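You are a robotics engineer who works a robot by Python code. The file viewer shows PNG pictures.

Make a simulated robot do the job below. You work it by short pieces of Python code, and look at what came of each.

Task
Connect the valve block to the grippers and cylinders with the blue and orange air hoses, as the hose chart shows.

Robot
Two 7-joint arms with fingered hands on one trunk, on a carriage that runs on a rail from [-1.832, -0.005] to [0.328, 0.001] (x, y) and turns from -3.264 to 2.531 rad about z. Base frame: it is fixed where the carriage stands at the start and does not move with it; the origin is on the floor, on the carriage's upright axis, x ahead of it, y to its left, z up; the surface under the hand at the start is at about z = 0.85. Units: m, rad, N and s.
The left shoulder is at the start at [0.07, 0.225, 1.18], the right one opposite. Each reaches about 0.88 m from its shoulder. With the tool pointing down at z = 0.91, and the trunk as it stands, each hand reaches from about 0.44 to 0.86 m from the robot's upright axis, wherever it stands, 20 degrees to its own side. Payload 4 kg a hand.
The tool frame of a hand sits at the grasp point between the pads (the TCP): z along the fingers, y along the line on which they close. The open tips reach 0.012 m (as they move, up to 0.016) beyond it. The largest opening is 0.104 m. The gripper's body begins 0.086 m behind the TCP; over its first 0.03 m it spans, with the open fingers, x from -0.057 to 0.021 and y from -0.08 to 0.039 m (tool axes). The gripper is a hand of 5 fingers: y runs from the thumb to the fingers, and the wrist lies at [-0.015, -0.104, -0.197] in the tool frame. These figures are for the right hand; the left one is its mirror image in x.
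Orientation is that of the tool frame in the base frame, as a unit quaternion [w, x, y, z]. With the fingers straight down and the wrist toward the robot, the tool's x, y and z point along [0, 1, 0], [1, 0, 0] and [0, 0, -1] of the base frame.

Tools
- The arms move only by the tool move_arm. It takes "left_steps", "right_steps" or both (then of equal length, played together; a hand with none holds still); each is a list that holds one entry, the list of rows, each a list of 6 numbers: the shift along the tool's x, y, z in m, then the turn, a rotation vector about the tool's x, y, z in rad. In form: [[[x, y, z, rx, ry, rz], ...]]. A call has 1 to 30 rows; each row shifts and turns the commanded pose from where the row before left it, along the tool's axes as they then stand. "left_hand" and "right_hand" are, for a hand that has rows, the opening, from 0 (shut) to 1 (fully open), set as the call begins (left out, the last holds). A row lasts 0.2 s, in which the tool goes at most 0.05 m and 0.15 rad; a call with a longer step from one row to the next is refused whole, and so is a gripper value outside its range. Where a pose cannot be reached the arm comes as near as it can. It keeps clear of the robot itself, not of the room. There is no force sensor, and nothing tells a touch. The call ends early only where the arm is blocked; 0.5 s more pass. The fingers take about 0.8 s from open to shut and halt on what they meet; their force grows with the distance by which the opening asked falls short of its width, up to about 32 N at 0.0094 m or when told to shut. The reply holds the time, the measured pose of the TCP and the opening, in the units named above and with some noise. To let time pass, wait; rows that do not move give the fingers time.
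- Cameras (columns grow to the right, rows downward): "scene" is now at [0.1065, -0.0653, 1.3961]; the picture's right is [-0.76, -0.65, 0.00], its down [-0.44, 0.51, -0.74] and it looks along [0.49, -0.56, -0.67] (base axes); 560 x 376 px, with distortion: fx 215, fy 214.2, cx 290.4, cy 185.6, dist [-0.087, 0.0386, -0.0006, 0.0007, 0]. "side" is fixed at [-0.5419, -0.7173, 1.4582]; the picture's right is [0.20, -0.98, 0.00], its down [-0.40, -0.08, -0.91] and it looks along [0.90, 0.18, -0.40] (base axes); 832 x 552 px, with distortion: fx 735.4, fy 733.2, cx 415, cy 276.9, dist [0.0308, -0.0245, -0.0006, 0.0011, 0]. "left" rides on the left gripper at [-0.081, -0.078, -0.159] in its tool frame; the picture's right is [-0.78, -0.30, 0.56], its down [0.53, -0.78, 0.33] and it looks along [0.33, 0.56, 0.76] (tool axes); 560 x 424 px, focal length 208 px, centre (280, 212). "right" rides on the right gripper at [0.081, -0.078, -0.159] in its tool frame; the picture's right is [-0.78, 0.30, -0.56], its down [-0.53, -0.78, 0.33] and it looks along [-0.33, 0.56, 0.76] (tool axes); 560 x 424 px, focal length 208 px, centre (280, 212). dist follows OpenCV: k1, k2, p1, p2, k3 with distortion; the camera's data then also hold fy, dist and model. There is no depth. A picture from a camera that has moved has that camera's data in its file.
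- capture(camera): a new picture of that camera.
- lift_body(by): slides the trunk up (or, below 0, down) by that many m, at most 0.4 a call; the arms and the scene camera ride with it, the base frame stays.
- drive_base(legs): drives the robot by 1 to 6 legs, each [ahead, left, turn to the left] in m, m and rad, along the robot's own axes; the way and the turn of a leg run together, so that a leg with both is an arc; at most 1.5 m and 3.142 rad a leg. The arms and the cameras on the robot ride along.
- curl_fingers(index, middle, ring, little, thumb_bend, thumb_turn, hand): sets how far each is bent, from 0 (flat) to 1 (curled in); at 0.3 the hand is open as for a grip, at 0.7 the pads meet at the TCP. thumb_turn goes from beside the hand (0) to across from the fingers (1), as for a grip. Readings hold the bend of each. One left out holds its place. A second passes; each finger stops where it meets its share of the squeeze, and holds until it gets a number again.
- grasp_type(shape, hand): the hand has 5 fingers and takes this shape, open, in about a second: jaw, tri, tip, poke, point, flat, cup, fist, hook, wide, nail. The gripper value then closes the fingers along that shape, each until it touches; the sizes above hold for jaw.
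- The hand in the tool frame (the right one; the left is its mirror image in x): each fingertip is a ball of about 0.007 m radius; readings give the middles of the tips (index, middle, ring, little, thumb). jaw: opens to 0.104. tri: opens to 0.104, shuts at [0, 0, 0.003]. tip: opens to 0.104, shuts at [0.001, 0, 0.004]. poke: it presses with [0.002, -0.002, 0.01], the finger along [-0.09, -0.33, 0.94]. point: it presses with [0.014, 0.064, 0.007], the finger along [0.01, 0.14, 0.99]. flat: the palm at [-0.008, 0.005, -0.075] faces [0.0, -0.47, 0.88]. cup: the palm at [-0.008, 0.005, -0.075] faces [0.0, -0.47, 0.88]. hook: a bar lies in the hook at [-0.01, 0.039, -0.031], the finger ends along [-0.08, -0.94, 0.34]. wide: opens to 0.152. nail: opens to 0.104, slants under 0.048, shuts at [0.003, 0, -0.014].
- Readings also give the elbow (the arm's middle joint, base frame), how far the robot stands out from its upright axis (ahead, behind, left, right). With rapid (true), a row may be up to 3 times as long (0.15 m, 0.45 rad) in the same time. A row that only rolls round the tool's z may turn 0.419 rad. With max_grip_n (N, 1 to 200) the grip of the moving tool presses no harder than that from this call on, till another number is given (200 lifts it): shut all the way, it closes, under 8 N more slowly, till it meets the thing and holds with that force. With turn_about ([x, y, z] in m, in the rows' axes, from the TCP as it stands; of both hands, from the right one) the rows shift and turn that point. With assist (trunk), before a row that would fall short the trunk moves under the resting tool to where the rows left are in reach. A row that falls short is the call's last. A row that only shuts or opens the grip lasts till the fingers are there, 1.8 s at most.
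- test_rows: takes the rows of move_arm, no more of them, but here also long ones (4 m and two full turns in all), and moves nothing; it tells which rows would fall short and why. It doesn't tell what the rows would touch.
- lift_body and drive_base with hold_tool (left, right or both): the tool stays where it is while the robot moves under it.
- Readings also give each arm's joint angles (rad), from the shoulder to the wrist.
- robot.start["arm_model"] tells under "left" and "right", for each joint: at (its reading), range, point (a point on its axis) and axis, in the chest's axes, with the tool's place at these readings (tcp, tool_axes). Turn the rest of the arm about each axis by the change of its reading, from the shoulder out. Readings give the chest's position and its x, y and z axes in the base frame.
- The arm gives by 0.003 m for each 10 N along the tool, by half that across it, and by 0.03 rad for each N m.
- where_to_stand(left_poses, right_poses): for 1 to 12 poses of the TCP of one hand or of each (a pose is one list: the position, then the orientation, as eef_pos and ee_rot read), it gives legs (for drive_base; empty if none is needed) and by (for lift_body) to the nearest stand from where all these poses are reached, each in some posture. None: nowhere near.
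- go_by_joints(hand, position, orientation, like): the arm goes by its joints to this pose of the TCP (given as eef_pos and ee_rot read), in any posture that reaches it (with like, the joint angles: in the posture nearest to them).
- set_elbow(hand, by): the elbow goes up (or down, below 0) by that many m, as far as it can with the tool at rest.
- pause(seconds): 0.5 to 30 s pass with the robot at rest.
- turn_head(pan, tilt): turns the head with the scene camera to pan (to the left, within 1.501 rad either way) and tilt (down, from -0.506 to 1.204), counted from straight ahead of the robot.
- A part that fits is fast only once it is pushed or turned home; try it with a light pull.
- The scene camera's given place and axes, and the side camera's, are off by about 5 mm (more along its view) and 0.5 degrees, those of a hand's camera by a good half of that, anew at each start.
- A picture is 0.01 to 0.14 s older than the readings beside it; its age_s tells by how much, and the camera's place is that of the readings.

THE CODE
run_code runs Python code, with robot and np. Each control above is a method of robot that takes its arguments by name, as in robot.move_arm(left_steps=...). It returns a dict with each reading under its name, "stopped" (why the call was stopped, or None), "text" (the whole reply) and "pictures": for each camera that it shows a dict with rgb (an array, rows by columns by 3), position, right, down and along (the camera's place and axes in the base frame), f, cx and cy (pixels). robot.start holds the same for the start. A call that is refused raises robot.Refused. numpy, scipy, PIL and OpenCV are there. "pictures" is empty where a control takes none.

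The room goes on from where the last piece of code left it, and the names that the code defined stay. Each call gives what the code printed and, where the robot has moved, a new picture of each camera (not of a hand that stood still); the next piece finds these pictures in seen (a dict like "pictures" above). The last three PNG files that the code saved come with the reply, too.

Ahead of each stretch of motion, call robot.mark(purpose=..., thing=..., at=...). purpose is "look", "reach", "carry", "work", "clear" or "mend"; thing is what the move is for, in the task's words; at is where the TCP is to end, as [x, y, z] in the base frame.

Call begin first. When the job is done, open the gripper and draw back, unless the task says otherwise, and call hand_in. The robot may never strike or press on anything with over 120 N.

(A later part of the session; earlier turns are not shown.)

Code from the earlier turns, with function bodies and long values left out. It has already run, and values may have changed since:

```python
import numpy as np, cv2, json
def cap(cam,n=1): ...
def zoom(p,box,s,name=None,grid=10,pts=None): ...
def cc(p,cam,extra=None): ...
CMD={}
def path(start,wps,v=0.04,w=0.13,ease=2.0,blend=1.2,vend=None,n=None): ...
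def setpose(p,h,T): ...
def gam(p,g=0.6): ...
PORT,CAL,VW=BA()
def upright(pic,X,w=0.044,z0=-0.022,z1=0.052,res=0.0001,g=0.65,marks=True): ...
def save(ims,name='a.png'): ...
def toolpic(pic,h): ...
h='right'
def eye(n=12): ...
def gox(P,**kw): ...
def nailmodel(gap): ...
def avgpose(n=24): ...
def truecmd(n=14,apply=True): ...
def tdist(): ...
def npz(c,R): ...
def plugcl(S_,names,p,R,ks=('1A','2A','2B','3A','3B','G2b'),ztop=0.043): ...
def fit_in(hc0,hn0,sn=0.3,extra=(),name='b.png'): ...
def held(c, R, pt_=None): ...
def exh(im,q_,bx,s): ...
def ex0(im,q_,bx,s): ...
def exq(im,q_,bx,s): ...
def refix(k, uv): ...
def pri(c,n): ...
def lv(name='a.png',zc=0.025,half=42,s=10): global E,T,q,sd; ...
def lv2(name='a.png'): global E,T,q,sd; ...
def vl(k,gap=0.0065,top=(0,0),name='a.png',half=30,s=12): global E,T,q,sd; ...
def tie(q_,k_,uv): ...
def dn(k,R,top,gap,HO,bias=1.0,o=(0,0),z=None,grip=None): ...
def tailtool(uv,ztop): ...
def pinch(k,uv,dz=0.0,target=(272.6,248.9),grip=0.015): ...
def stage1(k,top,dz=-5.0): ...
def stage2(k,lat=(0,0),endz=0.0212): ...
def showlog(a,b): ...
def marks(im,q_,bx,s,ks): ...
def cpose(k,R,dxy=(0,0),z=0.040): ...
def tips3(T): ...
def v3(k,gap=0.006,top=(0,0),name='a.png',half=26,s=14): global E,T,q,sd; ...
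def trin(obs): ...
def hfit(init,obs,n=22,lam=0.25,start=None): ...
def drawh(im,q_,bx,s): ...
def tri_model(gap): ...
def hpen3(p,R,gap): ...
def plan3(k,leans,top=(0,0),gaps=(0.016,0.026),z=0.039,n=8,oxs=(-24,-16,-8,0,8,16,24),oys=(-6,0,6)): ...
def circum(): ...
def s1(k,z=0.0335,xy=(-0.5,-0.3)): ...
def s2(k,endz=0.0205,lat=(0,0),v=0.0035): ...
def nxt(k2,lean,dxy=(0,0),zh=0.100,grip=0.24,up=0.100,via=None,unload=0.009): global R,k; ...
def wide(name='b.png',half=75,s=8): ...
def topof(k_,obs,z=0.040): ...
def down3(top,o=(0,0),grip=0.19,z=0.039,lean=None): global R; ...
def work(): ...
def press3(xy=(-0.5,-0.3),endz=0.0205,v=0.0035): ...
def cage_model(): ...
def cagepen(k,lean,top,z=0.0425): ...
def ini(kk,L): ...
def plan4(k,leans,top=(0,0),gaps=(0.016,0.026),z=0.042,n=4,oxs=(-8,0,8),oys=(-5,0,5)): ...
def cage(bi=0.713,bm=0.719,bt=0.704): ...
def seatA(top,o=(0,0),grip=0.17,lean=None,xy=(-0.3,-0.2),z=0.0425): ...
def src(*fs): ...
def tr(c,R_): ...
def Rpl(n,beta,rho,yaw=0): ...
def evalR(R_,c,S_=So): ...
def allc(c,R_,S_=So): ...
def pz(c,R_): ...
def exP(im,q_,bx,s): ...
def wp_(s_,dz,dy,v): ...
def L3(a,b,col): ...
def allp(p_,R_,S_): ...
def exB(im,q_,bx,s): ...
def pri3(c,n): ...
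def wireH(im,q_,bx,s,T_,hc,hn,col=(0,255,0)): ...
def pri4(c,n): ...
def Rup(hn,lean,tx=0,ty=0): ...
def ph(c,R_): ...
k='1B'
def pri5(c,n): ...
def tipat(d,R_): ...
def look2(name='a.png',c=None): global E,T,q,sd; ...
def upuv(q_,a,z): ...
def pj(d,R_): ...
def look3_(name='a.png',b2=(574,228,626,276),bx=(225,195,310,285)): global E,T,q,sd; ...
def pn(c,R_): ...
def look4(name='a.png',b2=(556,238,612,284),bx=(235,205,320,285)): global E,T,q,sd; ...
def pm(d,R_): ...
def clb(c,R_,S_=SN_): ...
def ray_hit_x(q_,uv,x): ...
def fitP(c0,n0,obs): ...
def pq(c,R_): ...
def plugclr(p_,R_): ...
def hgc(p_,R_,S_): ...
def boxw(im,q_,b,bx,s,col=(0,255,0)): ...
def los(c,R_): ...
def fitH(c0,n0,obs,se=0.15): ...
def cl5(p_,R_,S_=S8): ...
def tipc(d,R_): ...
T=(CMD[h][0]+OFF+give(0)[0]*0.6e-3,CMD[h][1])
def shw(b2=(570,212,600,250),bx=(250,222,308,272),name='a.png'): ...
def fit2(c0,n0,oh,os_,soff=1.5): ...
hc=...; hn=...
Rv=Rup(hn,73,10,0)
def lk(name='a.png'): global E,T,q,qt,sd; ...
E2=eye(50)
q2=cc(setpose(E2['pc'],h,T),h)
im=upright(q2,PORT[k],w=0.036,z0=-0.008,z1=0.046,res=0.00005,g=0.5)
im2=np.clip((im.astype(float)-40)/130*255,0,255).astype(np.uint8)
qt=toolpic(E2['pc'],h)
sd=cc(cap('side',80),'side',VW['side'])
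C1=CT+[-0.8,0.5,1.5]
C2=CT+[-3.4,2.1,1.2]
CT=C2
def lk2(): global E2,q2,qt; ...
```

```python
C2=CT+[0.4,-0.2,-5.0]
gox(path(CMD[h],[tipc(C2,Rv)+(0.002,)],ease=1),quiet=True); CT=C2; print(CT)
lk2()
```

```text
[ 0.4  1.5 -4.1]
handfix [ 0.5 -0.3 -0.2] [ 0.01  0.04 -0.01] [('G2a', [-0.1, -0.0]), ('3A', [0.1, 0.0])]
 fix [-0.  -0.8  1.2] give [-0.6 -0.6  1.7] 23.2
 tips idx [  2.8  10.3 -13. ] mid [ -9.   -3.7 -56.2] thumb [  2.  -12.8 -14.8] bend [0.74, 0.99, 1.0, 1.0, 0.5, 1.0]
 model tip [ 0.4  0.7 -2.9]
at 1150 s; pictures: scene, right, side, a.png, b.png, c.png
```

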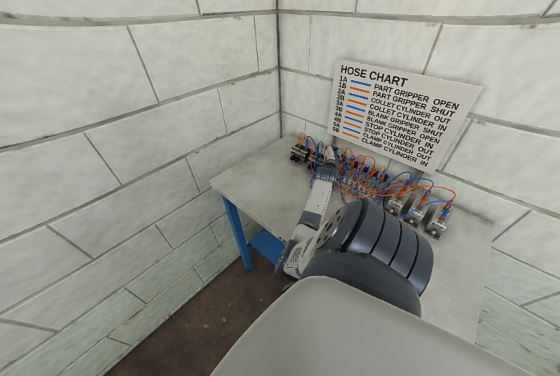

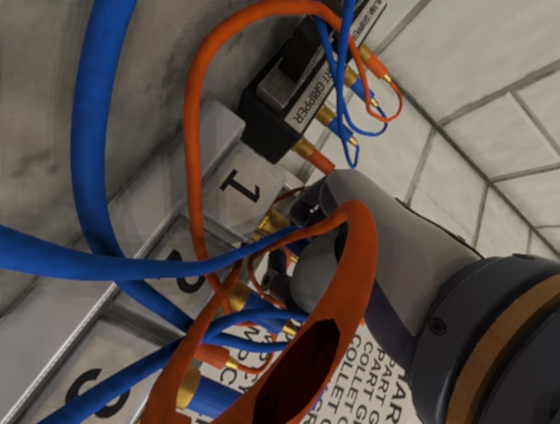

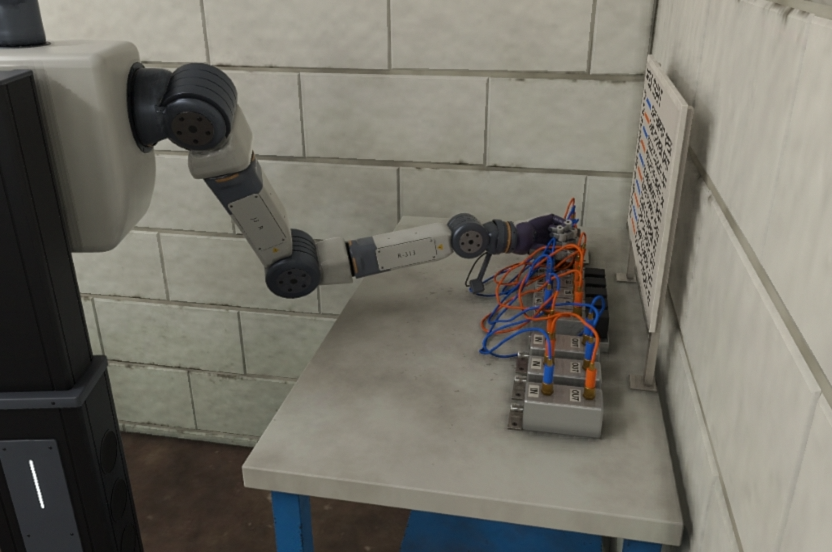

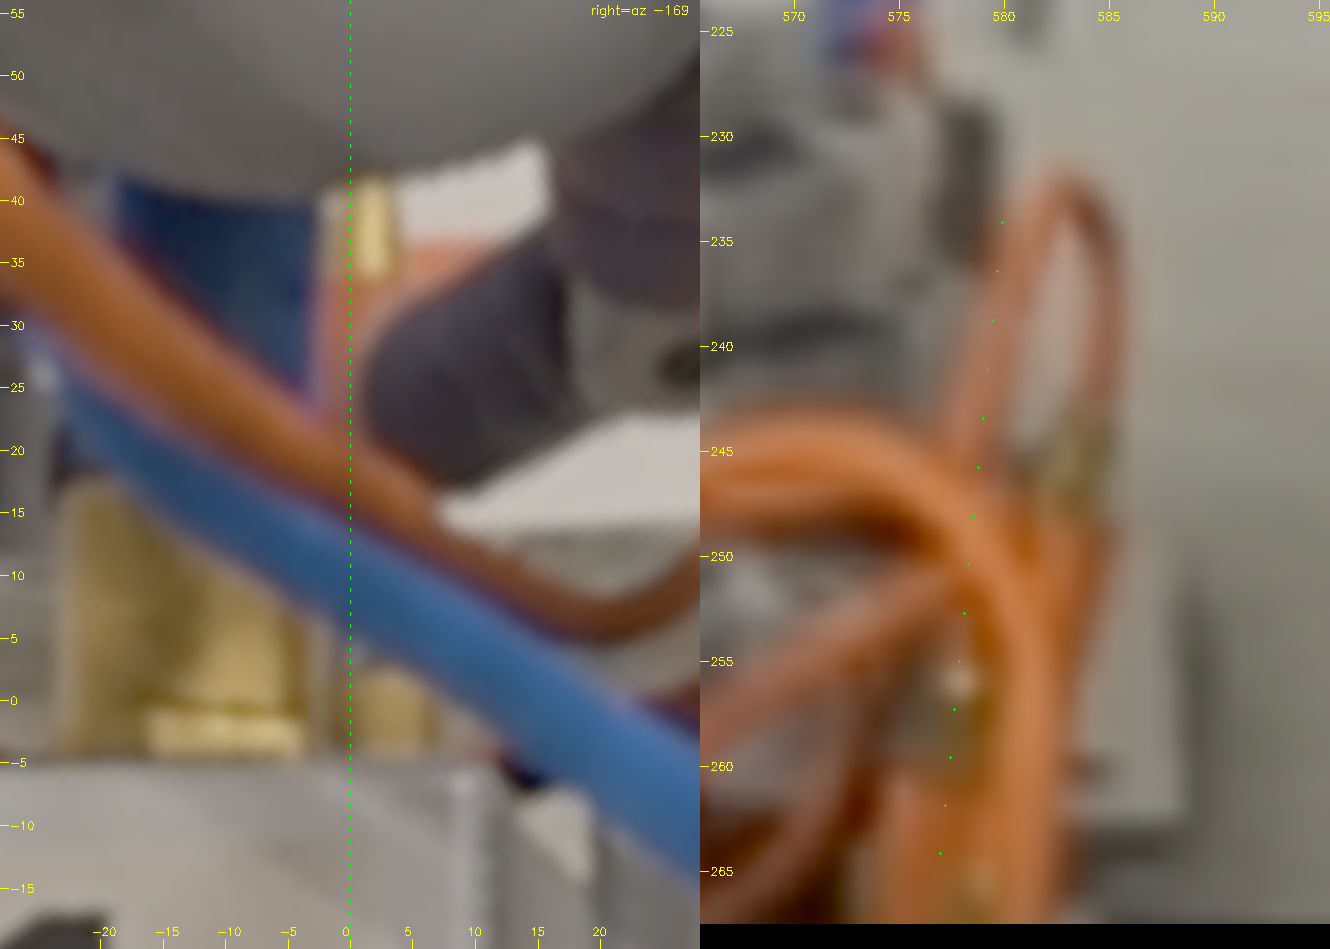

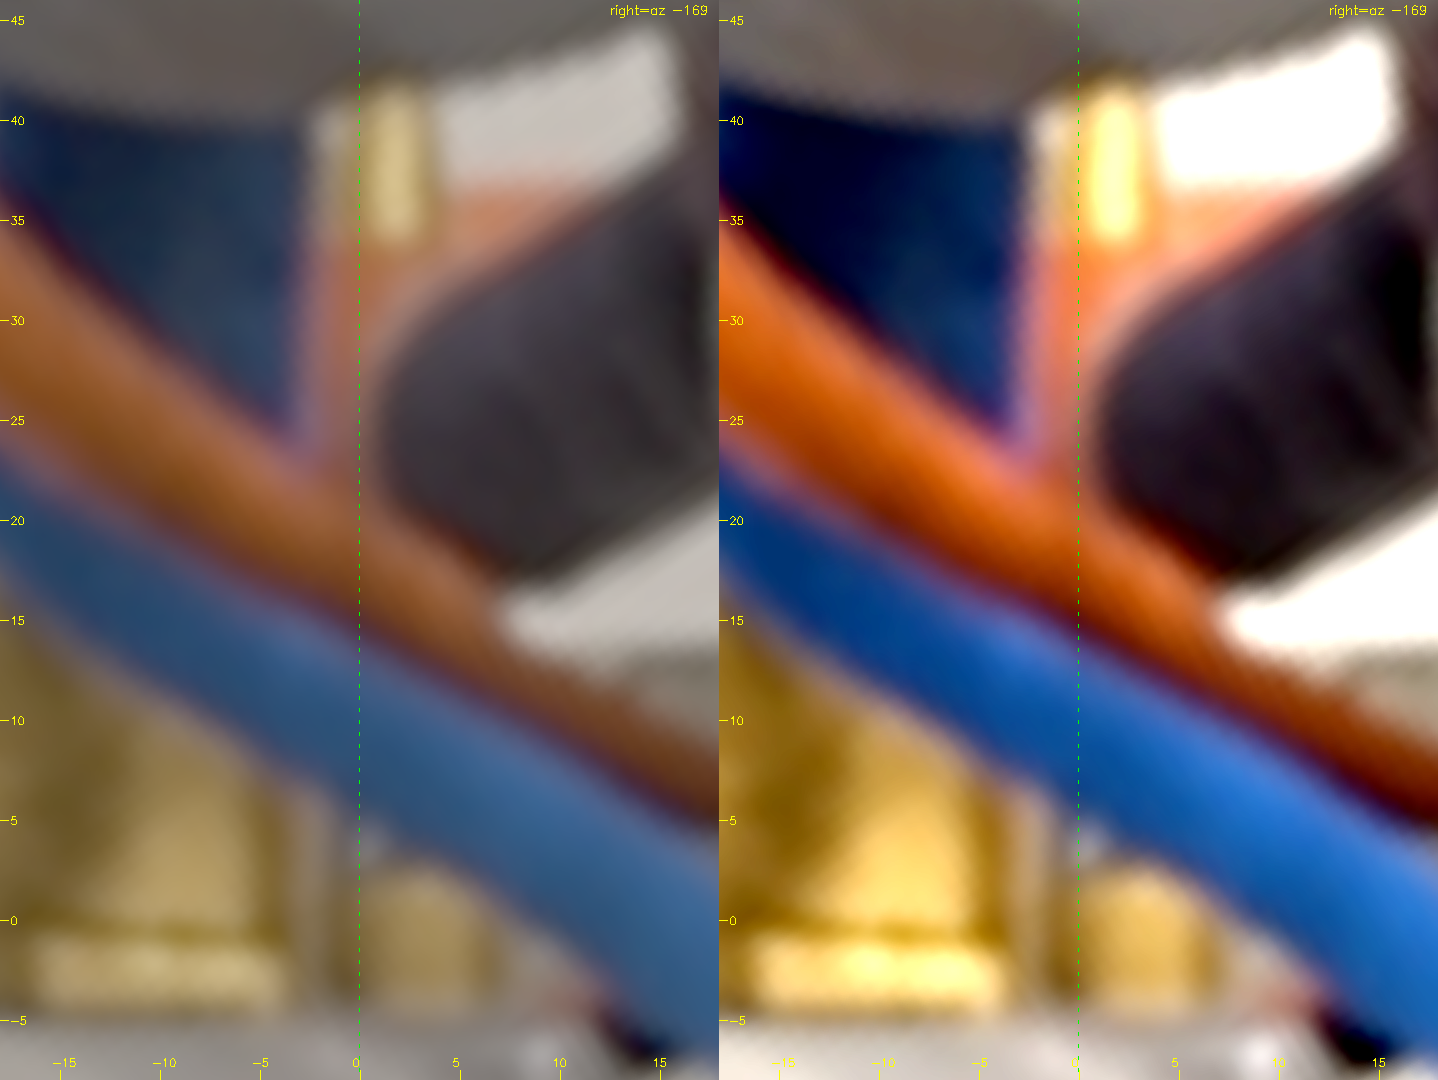

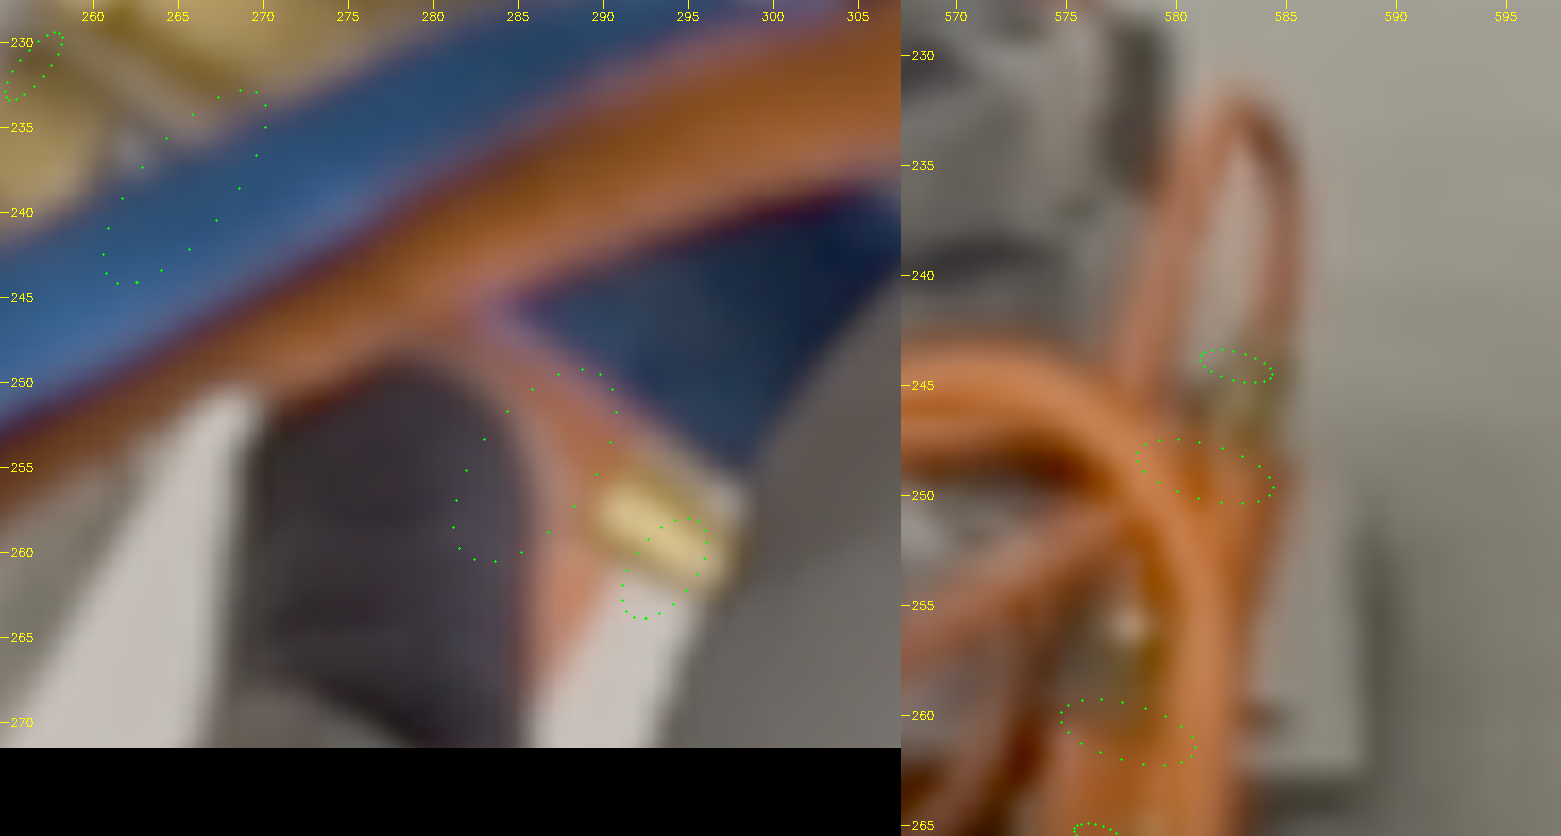

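```python
C2=CT+[0.5,0.2,-4.0]; print(cl5(*tipc(C2+[0,0,2],Rv)))
gox(path(CMD[h],[tipc(C2,Rv)+(0.002,)],ease=1),quiet=True); CT=C2; print(CT)
lk2()
```

```text
[(2.2, '1A', 'thumb'), (3.8, '2A', 'thumb'), (5.5, 'table', 'cam'), (7.2, '2B', 'thumb')]
[ 0.9  1.7 -8.1]
handfix [-0.3 -0.5  0.1] [ 0.02  0.02 -0.02] [('G2a', [0.4, 0.4]), ('G2b', [-2.7, -2.5]), ('2A', [0.2, 0.1])]
 fix [ 0.  -0.9  3.1] give [ 0.5 -0.6  3.8] 23.2
 tips idx [  2.8  10.3 -13. ] mid [ -9.2  -1.7 -58.7] thumb [  2.  -12.8 -14.8] bend [0.74, 1.0, 1.0, 1.0, 0.5, 1.0]
 model tip [ 0.9  0.8 -5. ]
at 1151 s; pictures: scene, side, a.png, b.png, c.png
```

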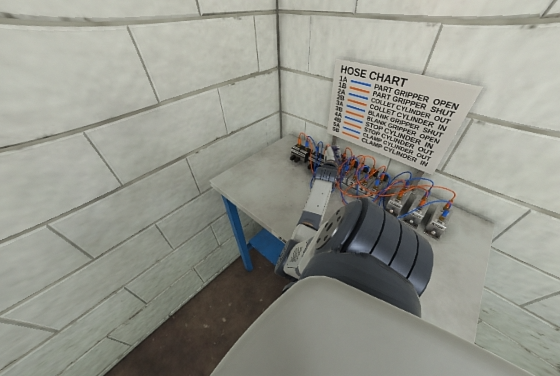

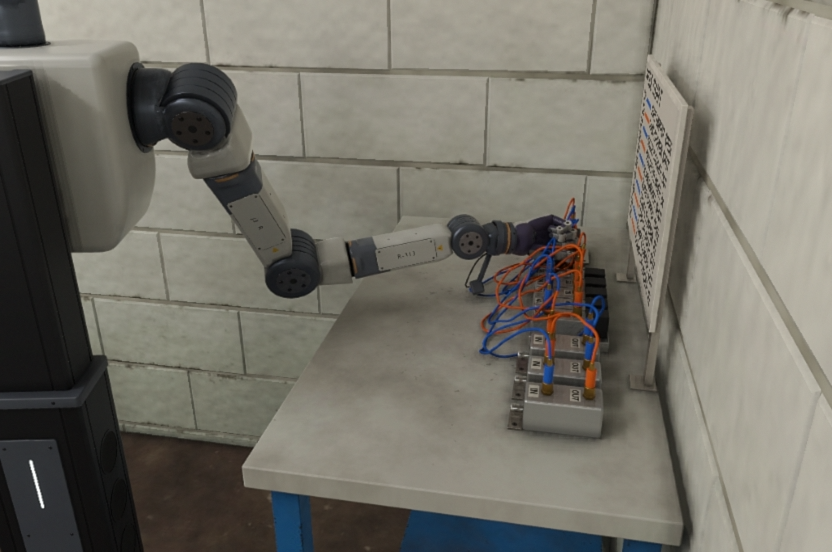

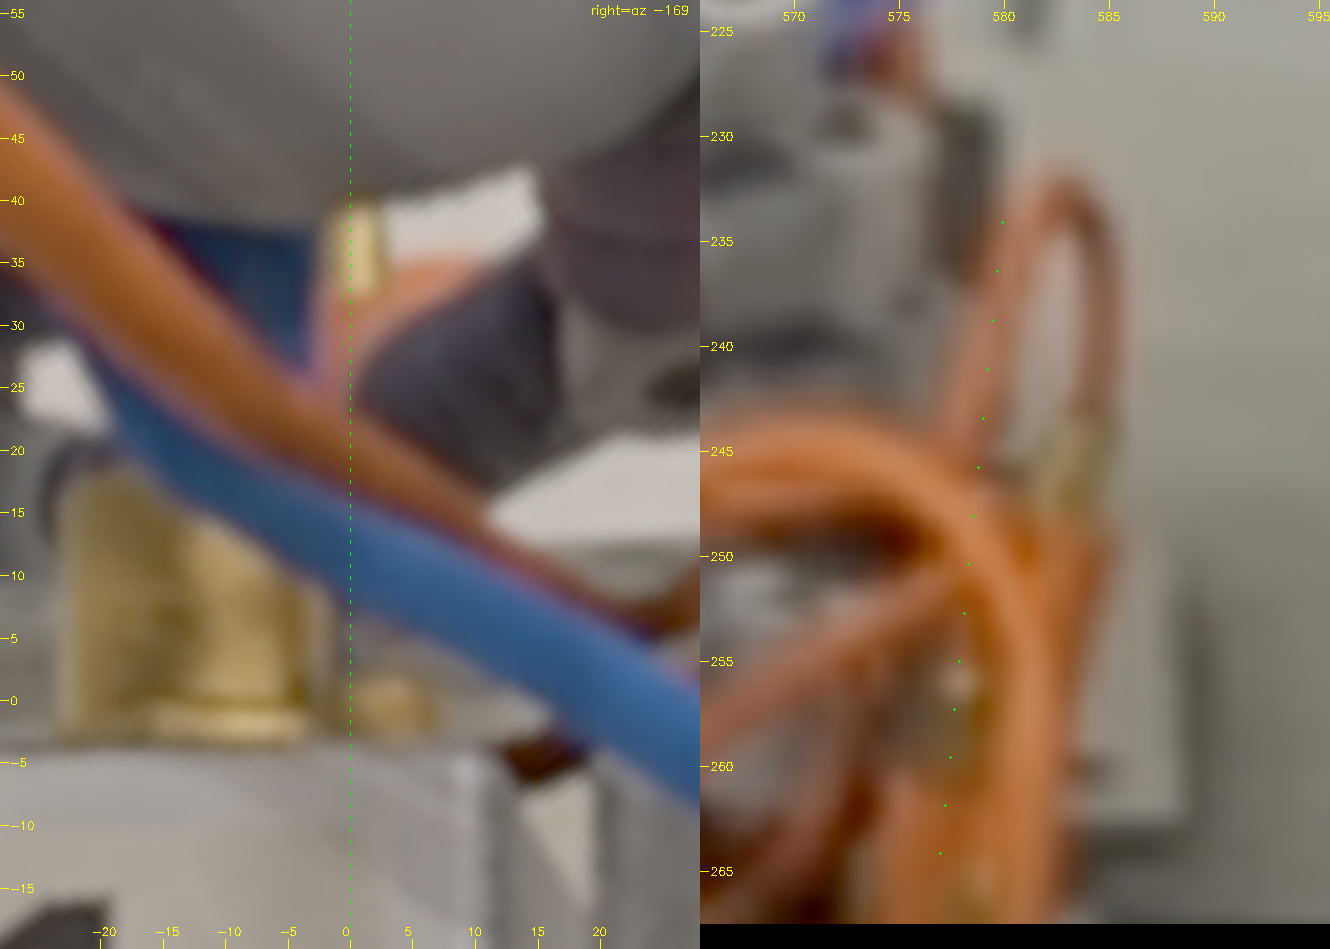

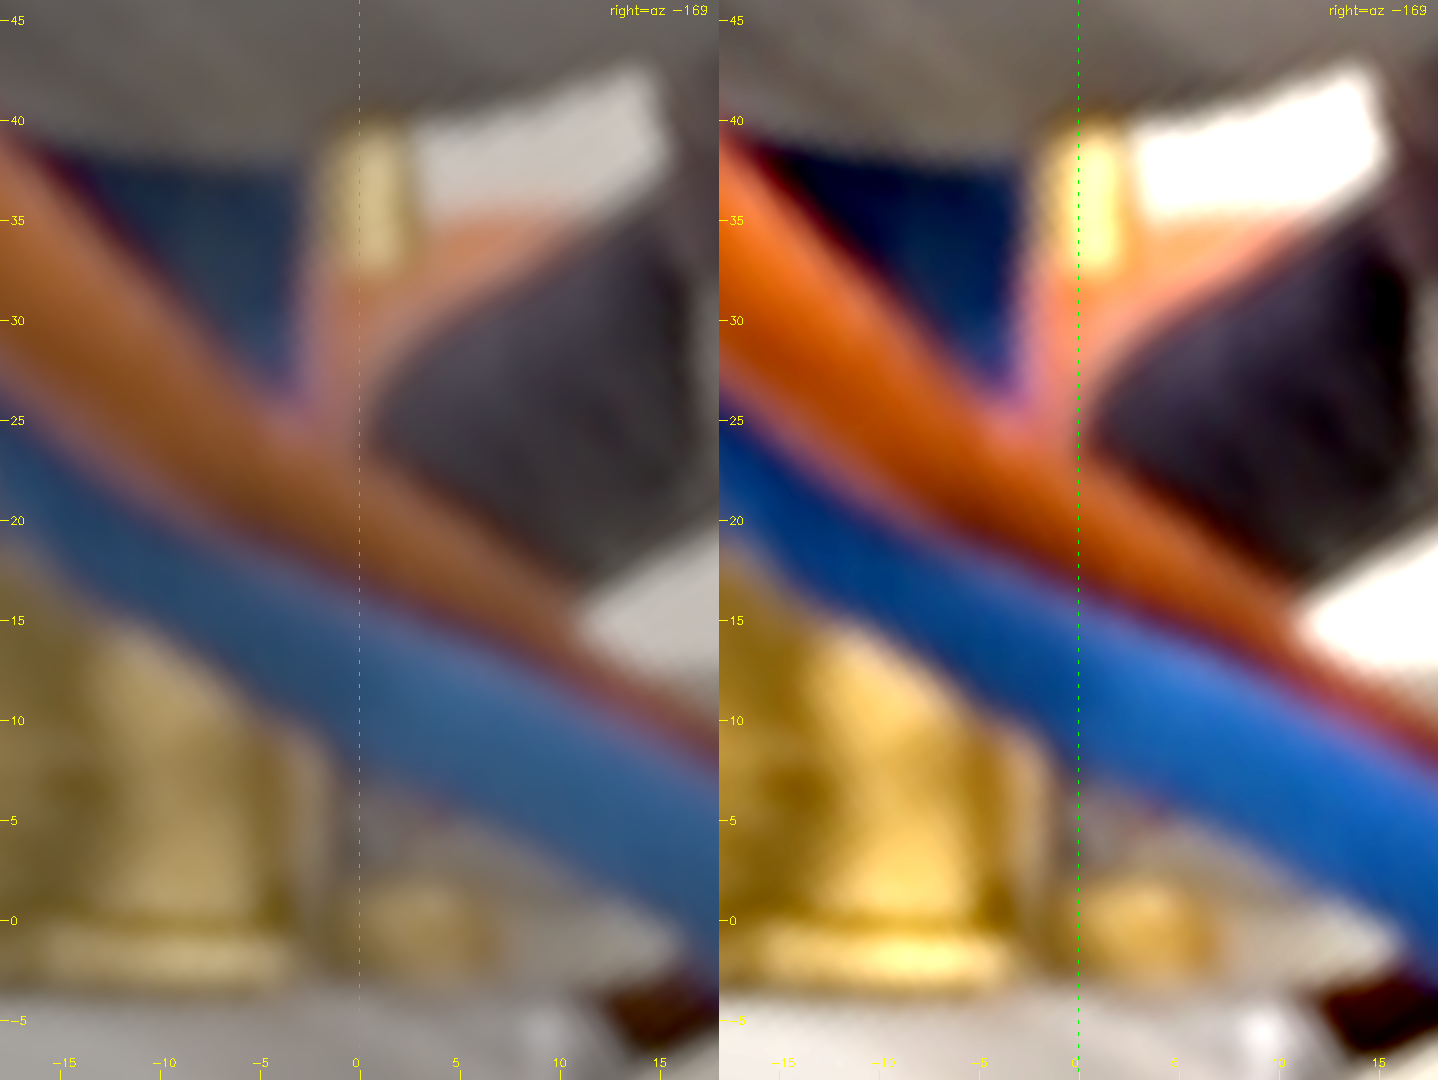

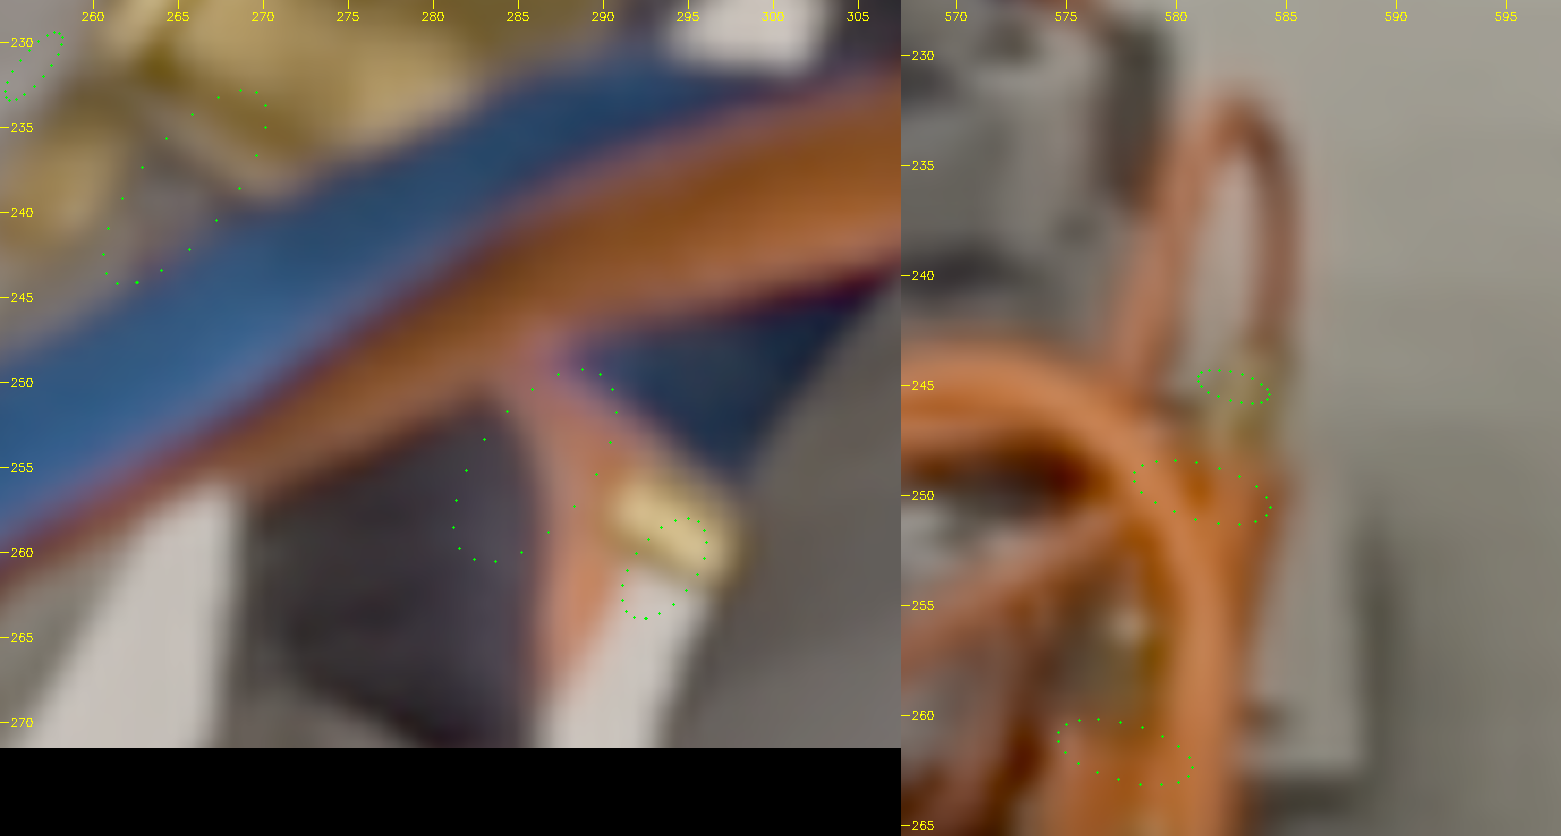

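```python
sd0=sd
C2=CT+[0.0,0.5,-4.0]
gox(path(CMD[h],[tipc(C2,Rv)+(0.002,)],ease=1)); CT=C2; print(CT)
lk2()
b2=(572,226,594,262); save([zoom(gam(sd0,.6),b2,26,grid=5),zoom(gam(sd,.6),b2,26,grid=5)],'a.png')
```

```text
t=1151.8 right at [ 0.7578 -0.7766  0.9371] meas-cmd [ 0.2157 -1.0893  4.7578] [-0.18 -0.16  0.2 ] fk-cmd [-0.5  0.   3.9] gap 0.0068 q [0.394, 0.225, 1.405, 1.422, -0.393, -0.234, -1.545] elbow [0.5975, -0.2638, 0.9486] chest z 1.2502
[  0.9   2.2 -12.1]
handfix [ 0.  -0.1 -0.3] [ 0.02  0.01 -0.01] [('G2a', [0.4, 0.4]), ('G2b', [-2.7, -2.6]), ('2A', [0.2, 0.1])]
 fix [ 0.4 -0.8  2.9] give [ 0.4 -0.9  4.1] 23.2
 tips idx [  2.8  10.3 -13. ] mid [ -9.2  -1.7 -58.7] thumb [  2.  -12.8 -14.8] bend [0.74, 1.0, 1.0, 1.0, 0.5, 1.0]
 model tip [ 1.3  1.4 -9.2]
at 1152 s; pictures: scene, right, side, b.png, c.png, a.png
```

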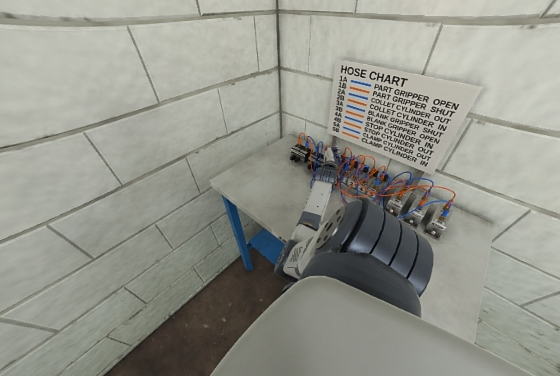

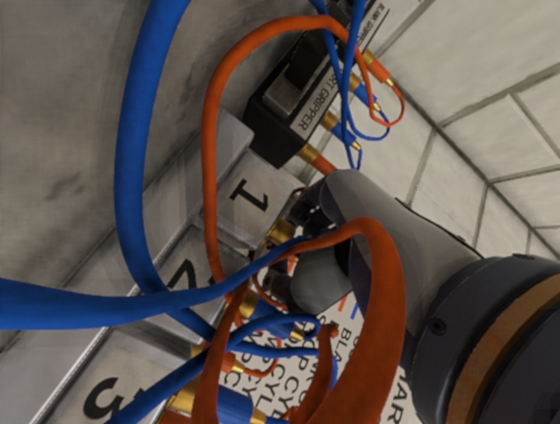

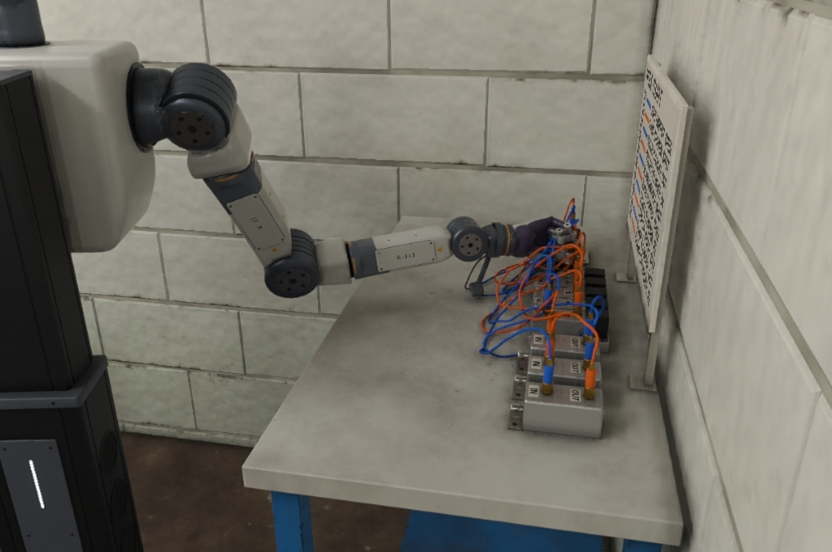

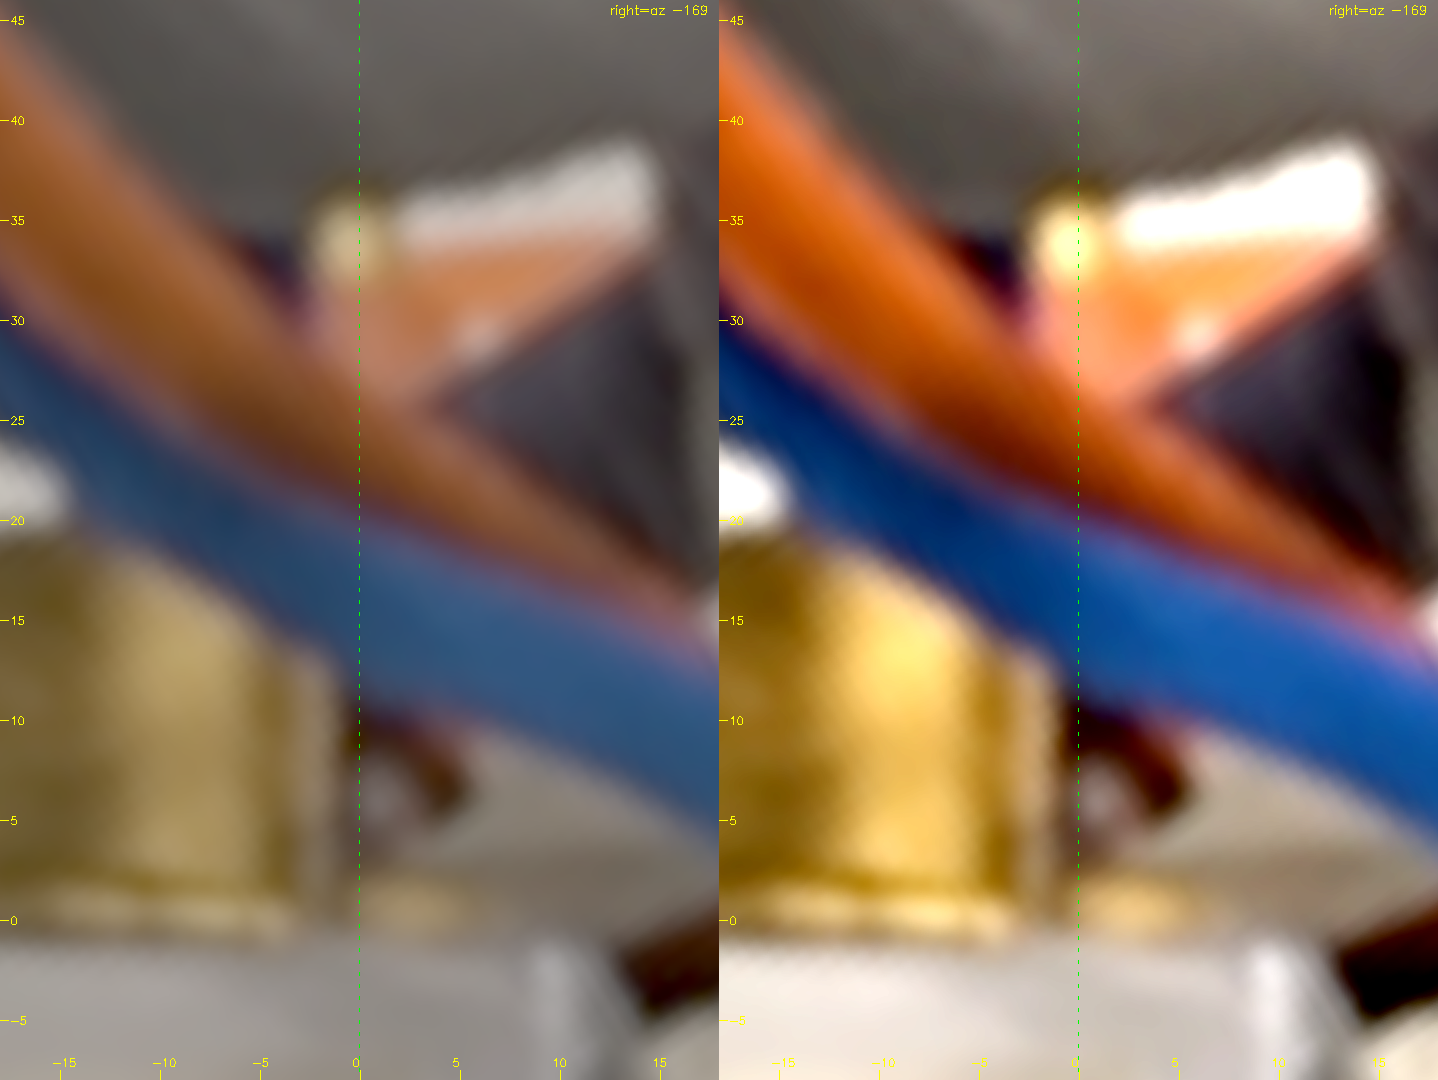

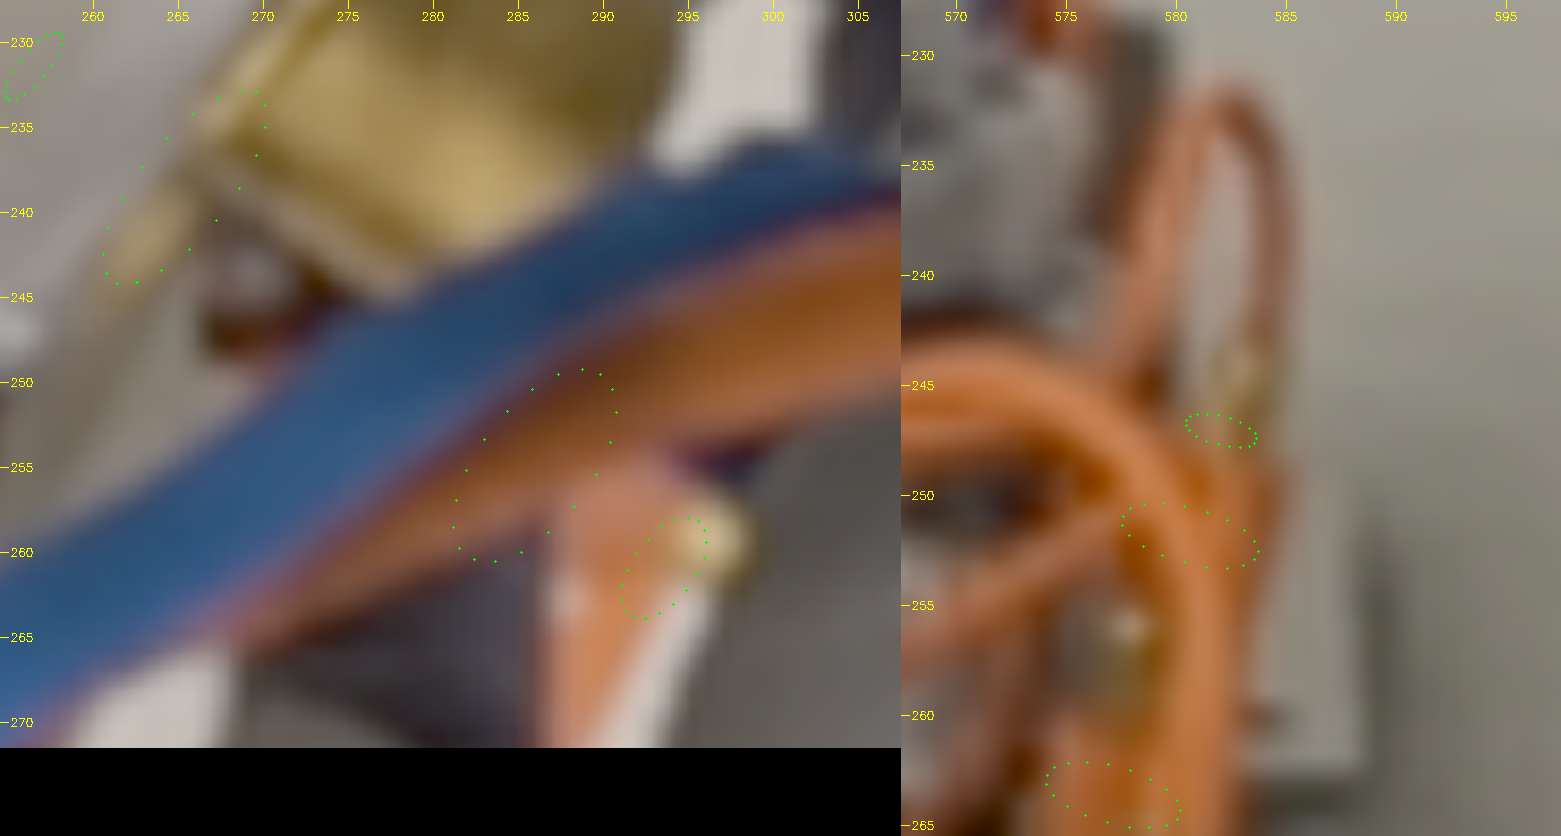

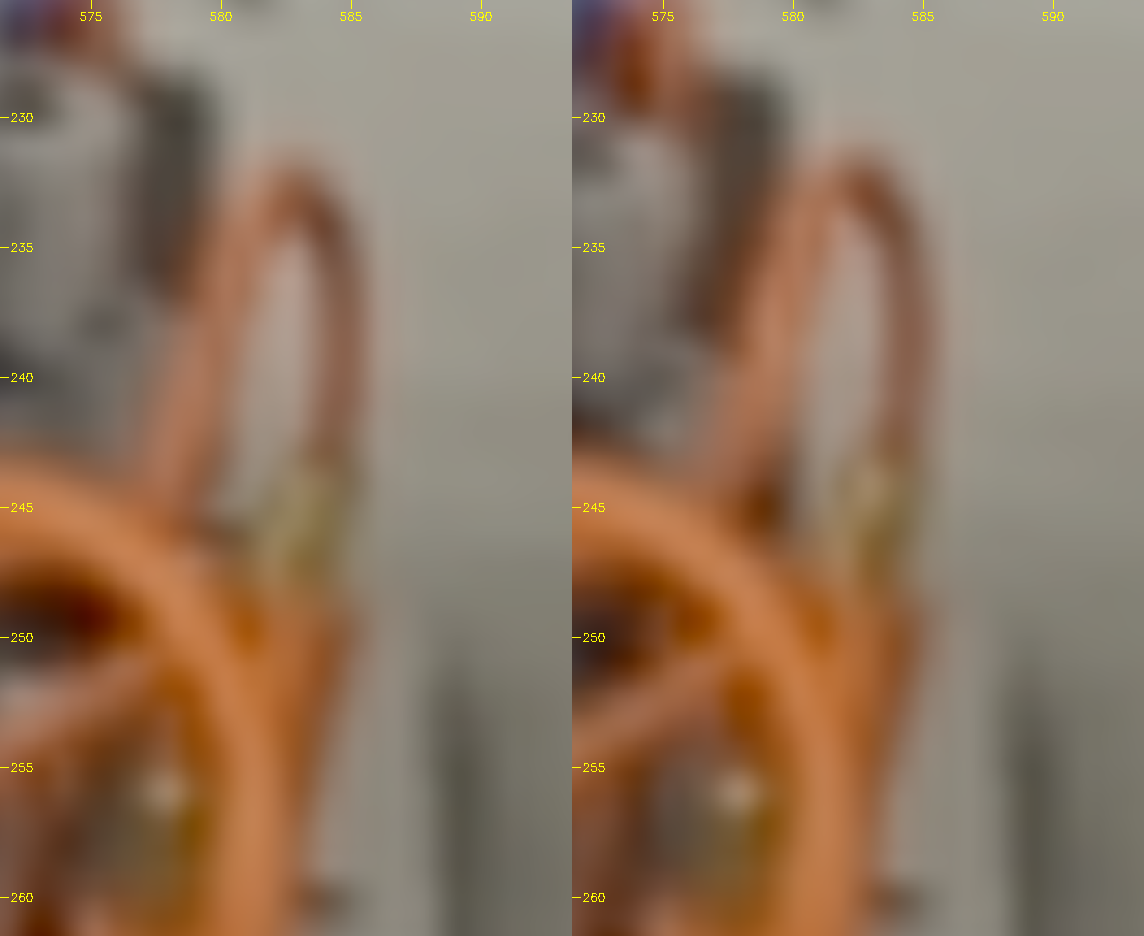

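```python
sd0=sd
C1=CT+[0,0.2,1.8]; C2=CT+[-0.4,1.6,1.8]
gox(path(CMD[h],[tipc(C1,Rv)+(0.002,),tipc(C2,Rv)+(0.001,)],ease=1)); CT=C2; print(CT)
lk2()
b2=(572,226,594,262); save([zoom(gam(sd0,.6),b2,26,grid=5),zoom(gam(sd,.6),b2,26,grid=5)],'a.png')
```

```text
t=1152.9 right at [ 0.7572 -0.7742  0.9368] meas-cmd [ 0.0157 -0.2893  2.6578] [-0.13 -0.21  0.02] fk-cmd [ 1.1 -1.6  2.2] gap 0.0068 q [0.394, 0.222, 1.405, 1.429, -0.393, -0.239, -1.543] elbow [0.5947, -0.2626, 0.9486] chest z 1.2503
[  0.5   3.8 -10.3]
handfix [-0.5 -0.6 -0.1] [ 0.02  0.01 -0.02] [('G2a', [0.4, 0.3]), ('G2b', [-2.8, -2.6]), ('2A', [0.2, 0.1])]
 fix [ 0.4 -1.7  1.7] give [ 1.1 -1.3  2.2] 23.2
 tips idx [  2.8  10.3 -13. ] mid [ -9.2  -1.7 -58.7] thumb [  2.  -12.8 -14.8] bend [0.74, 1.0, 1.0, 1.0, 0.5, 1.0]
 model tip [ 0.9  2.1 -8.6]
at 1153 s; pictures: scene, side, b.png, c.png, a.png
```

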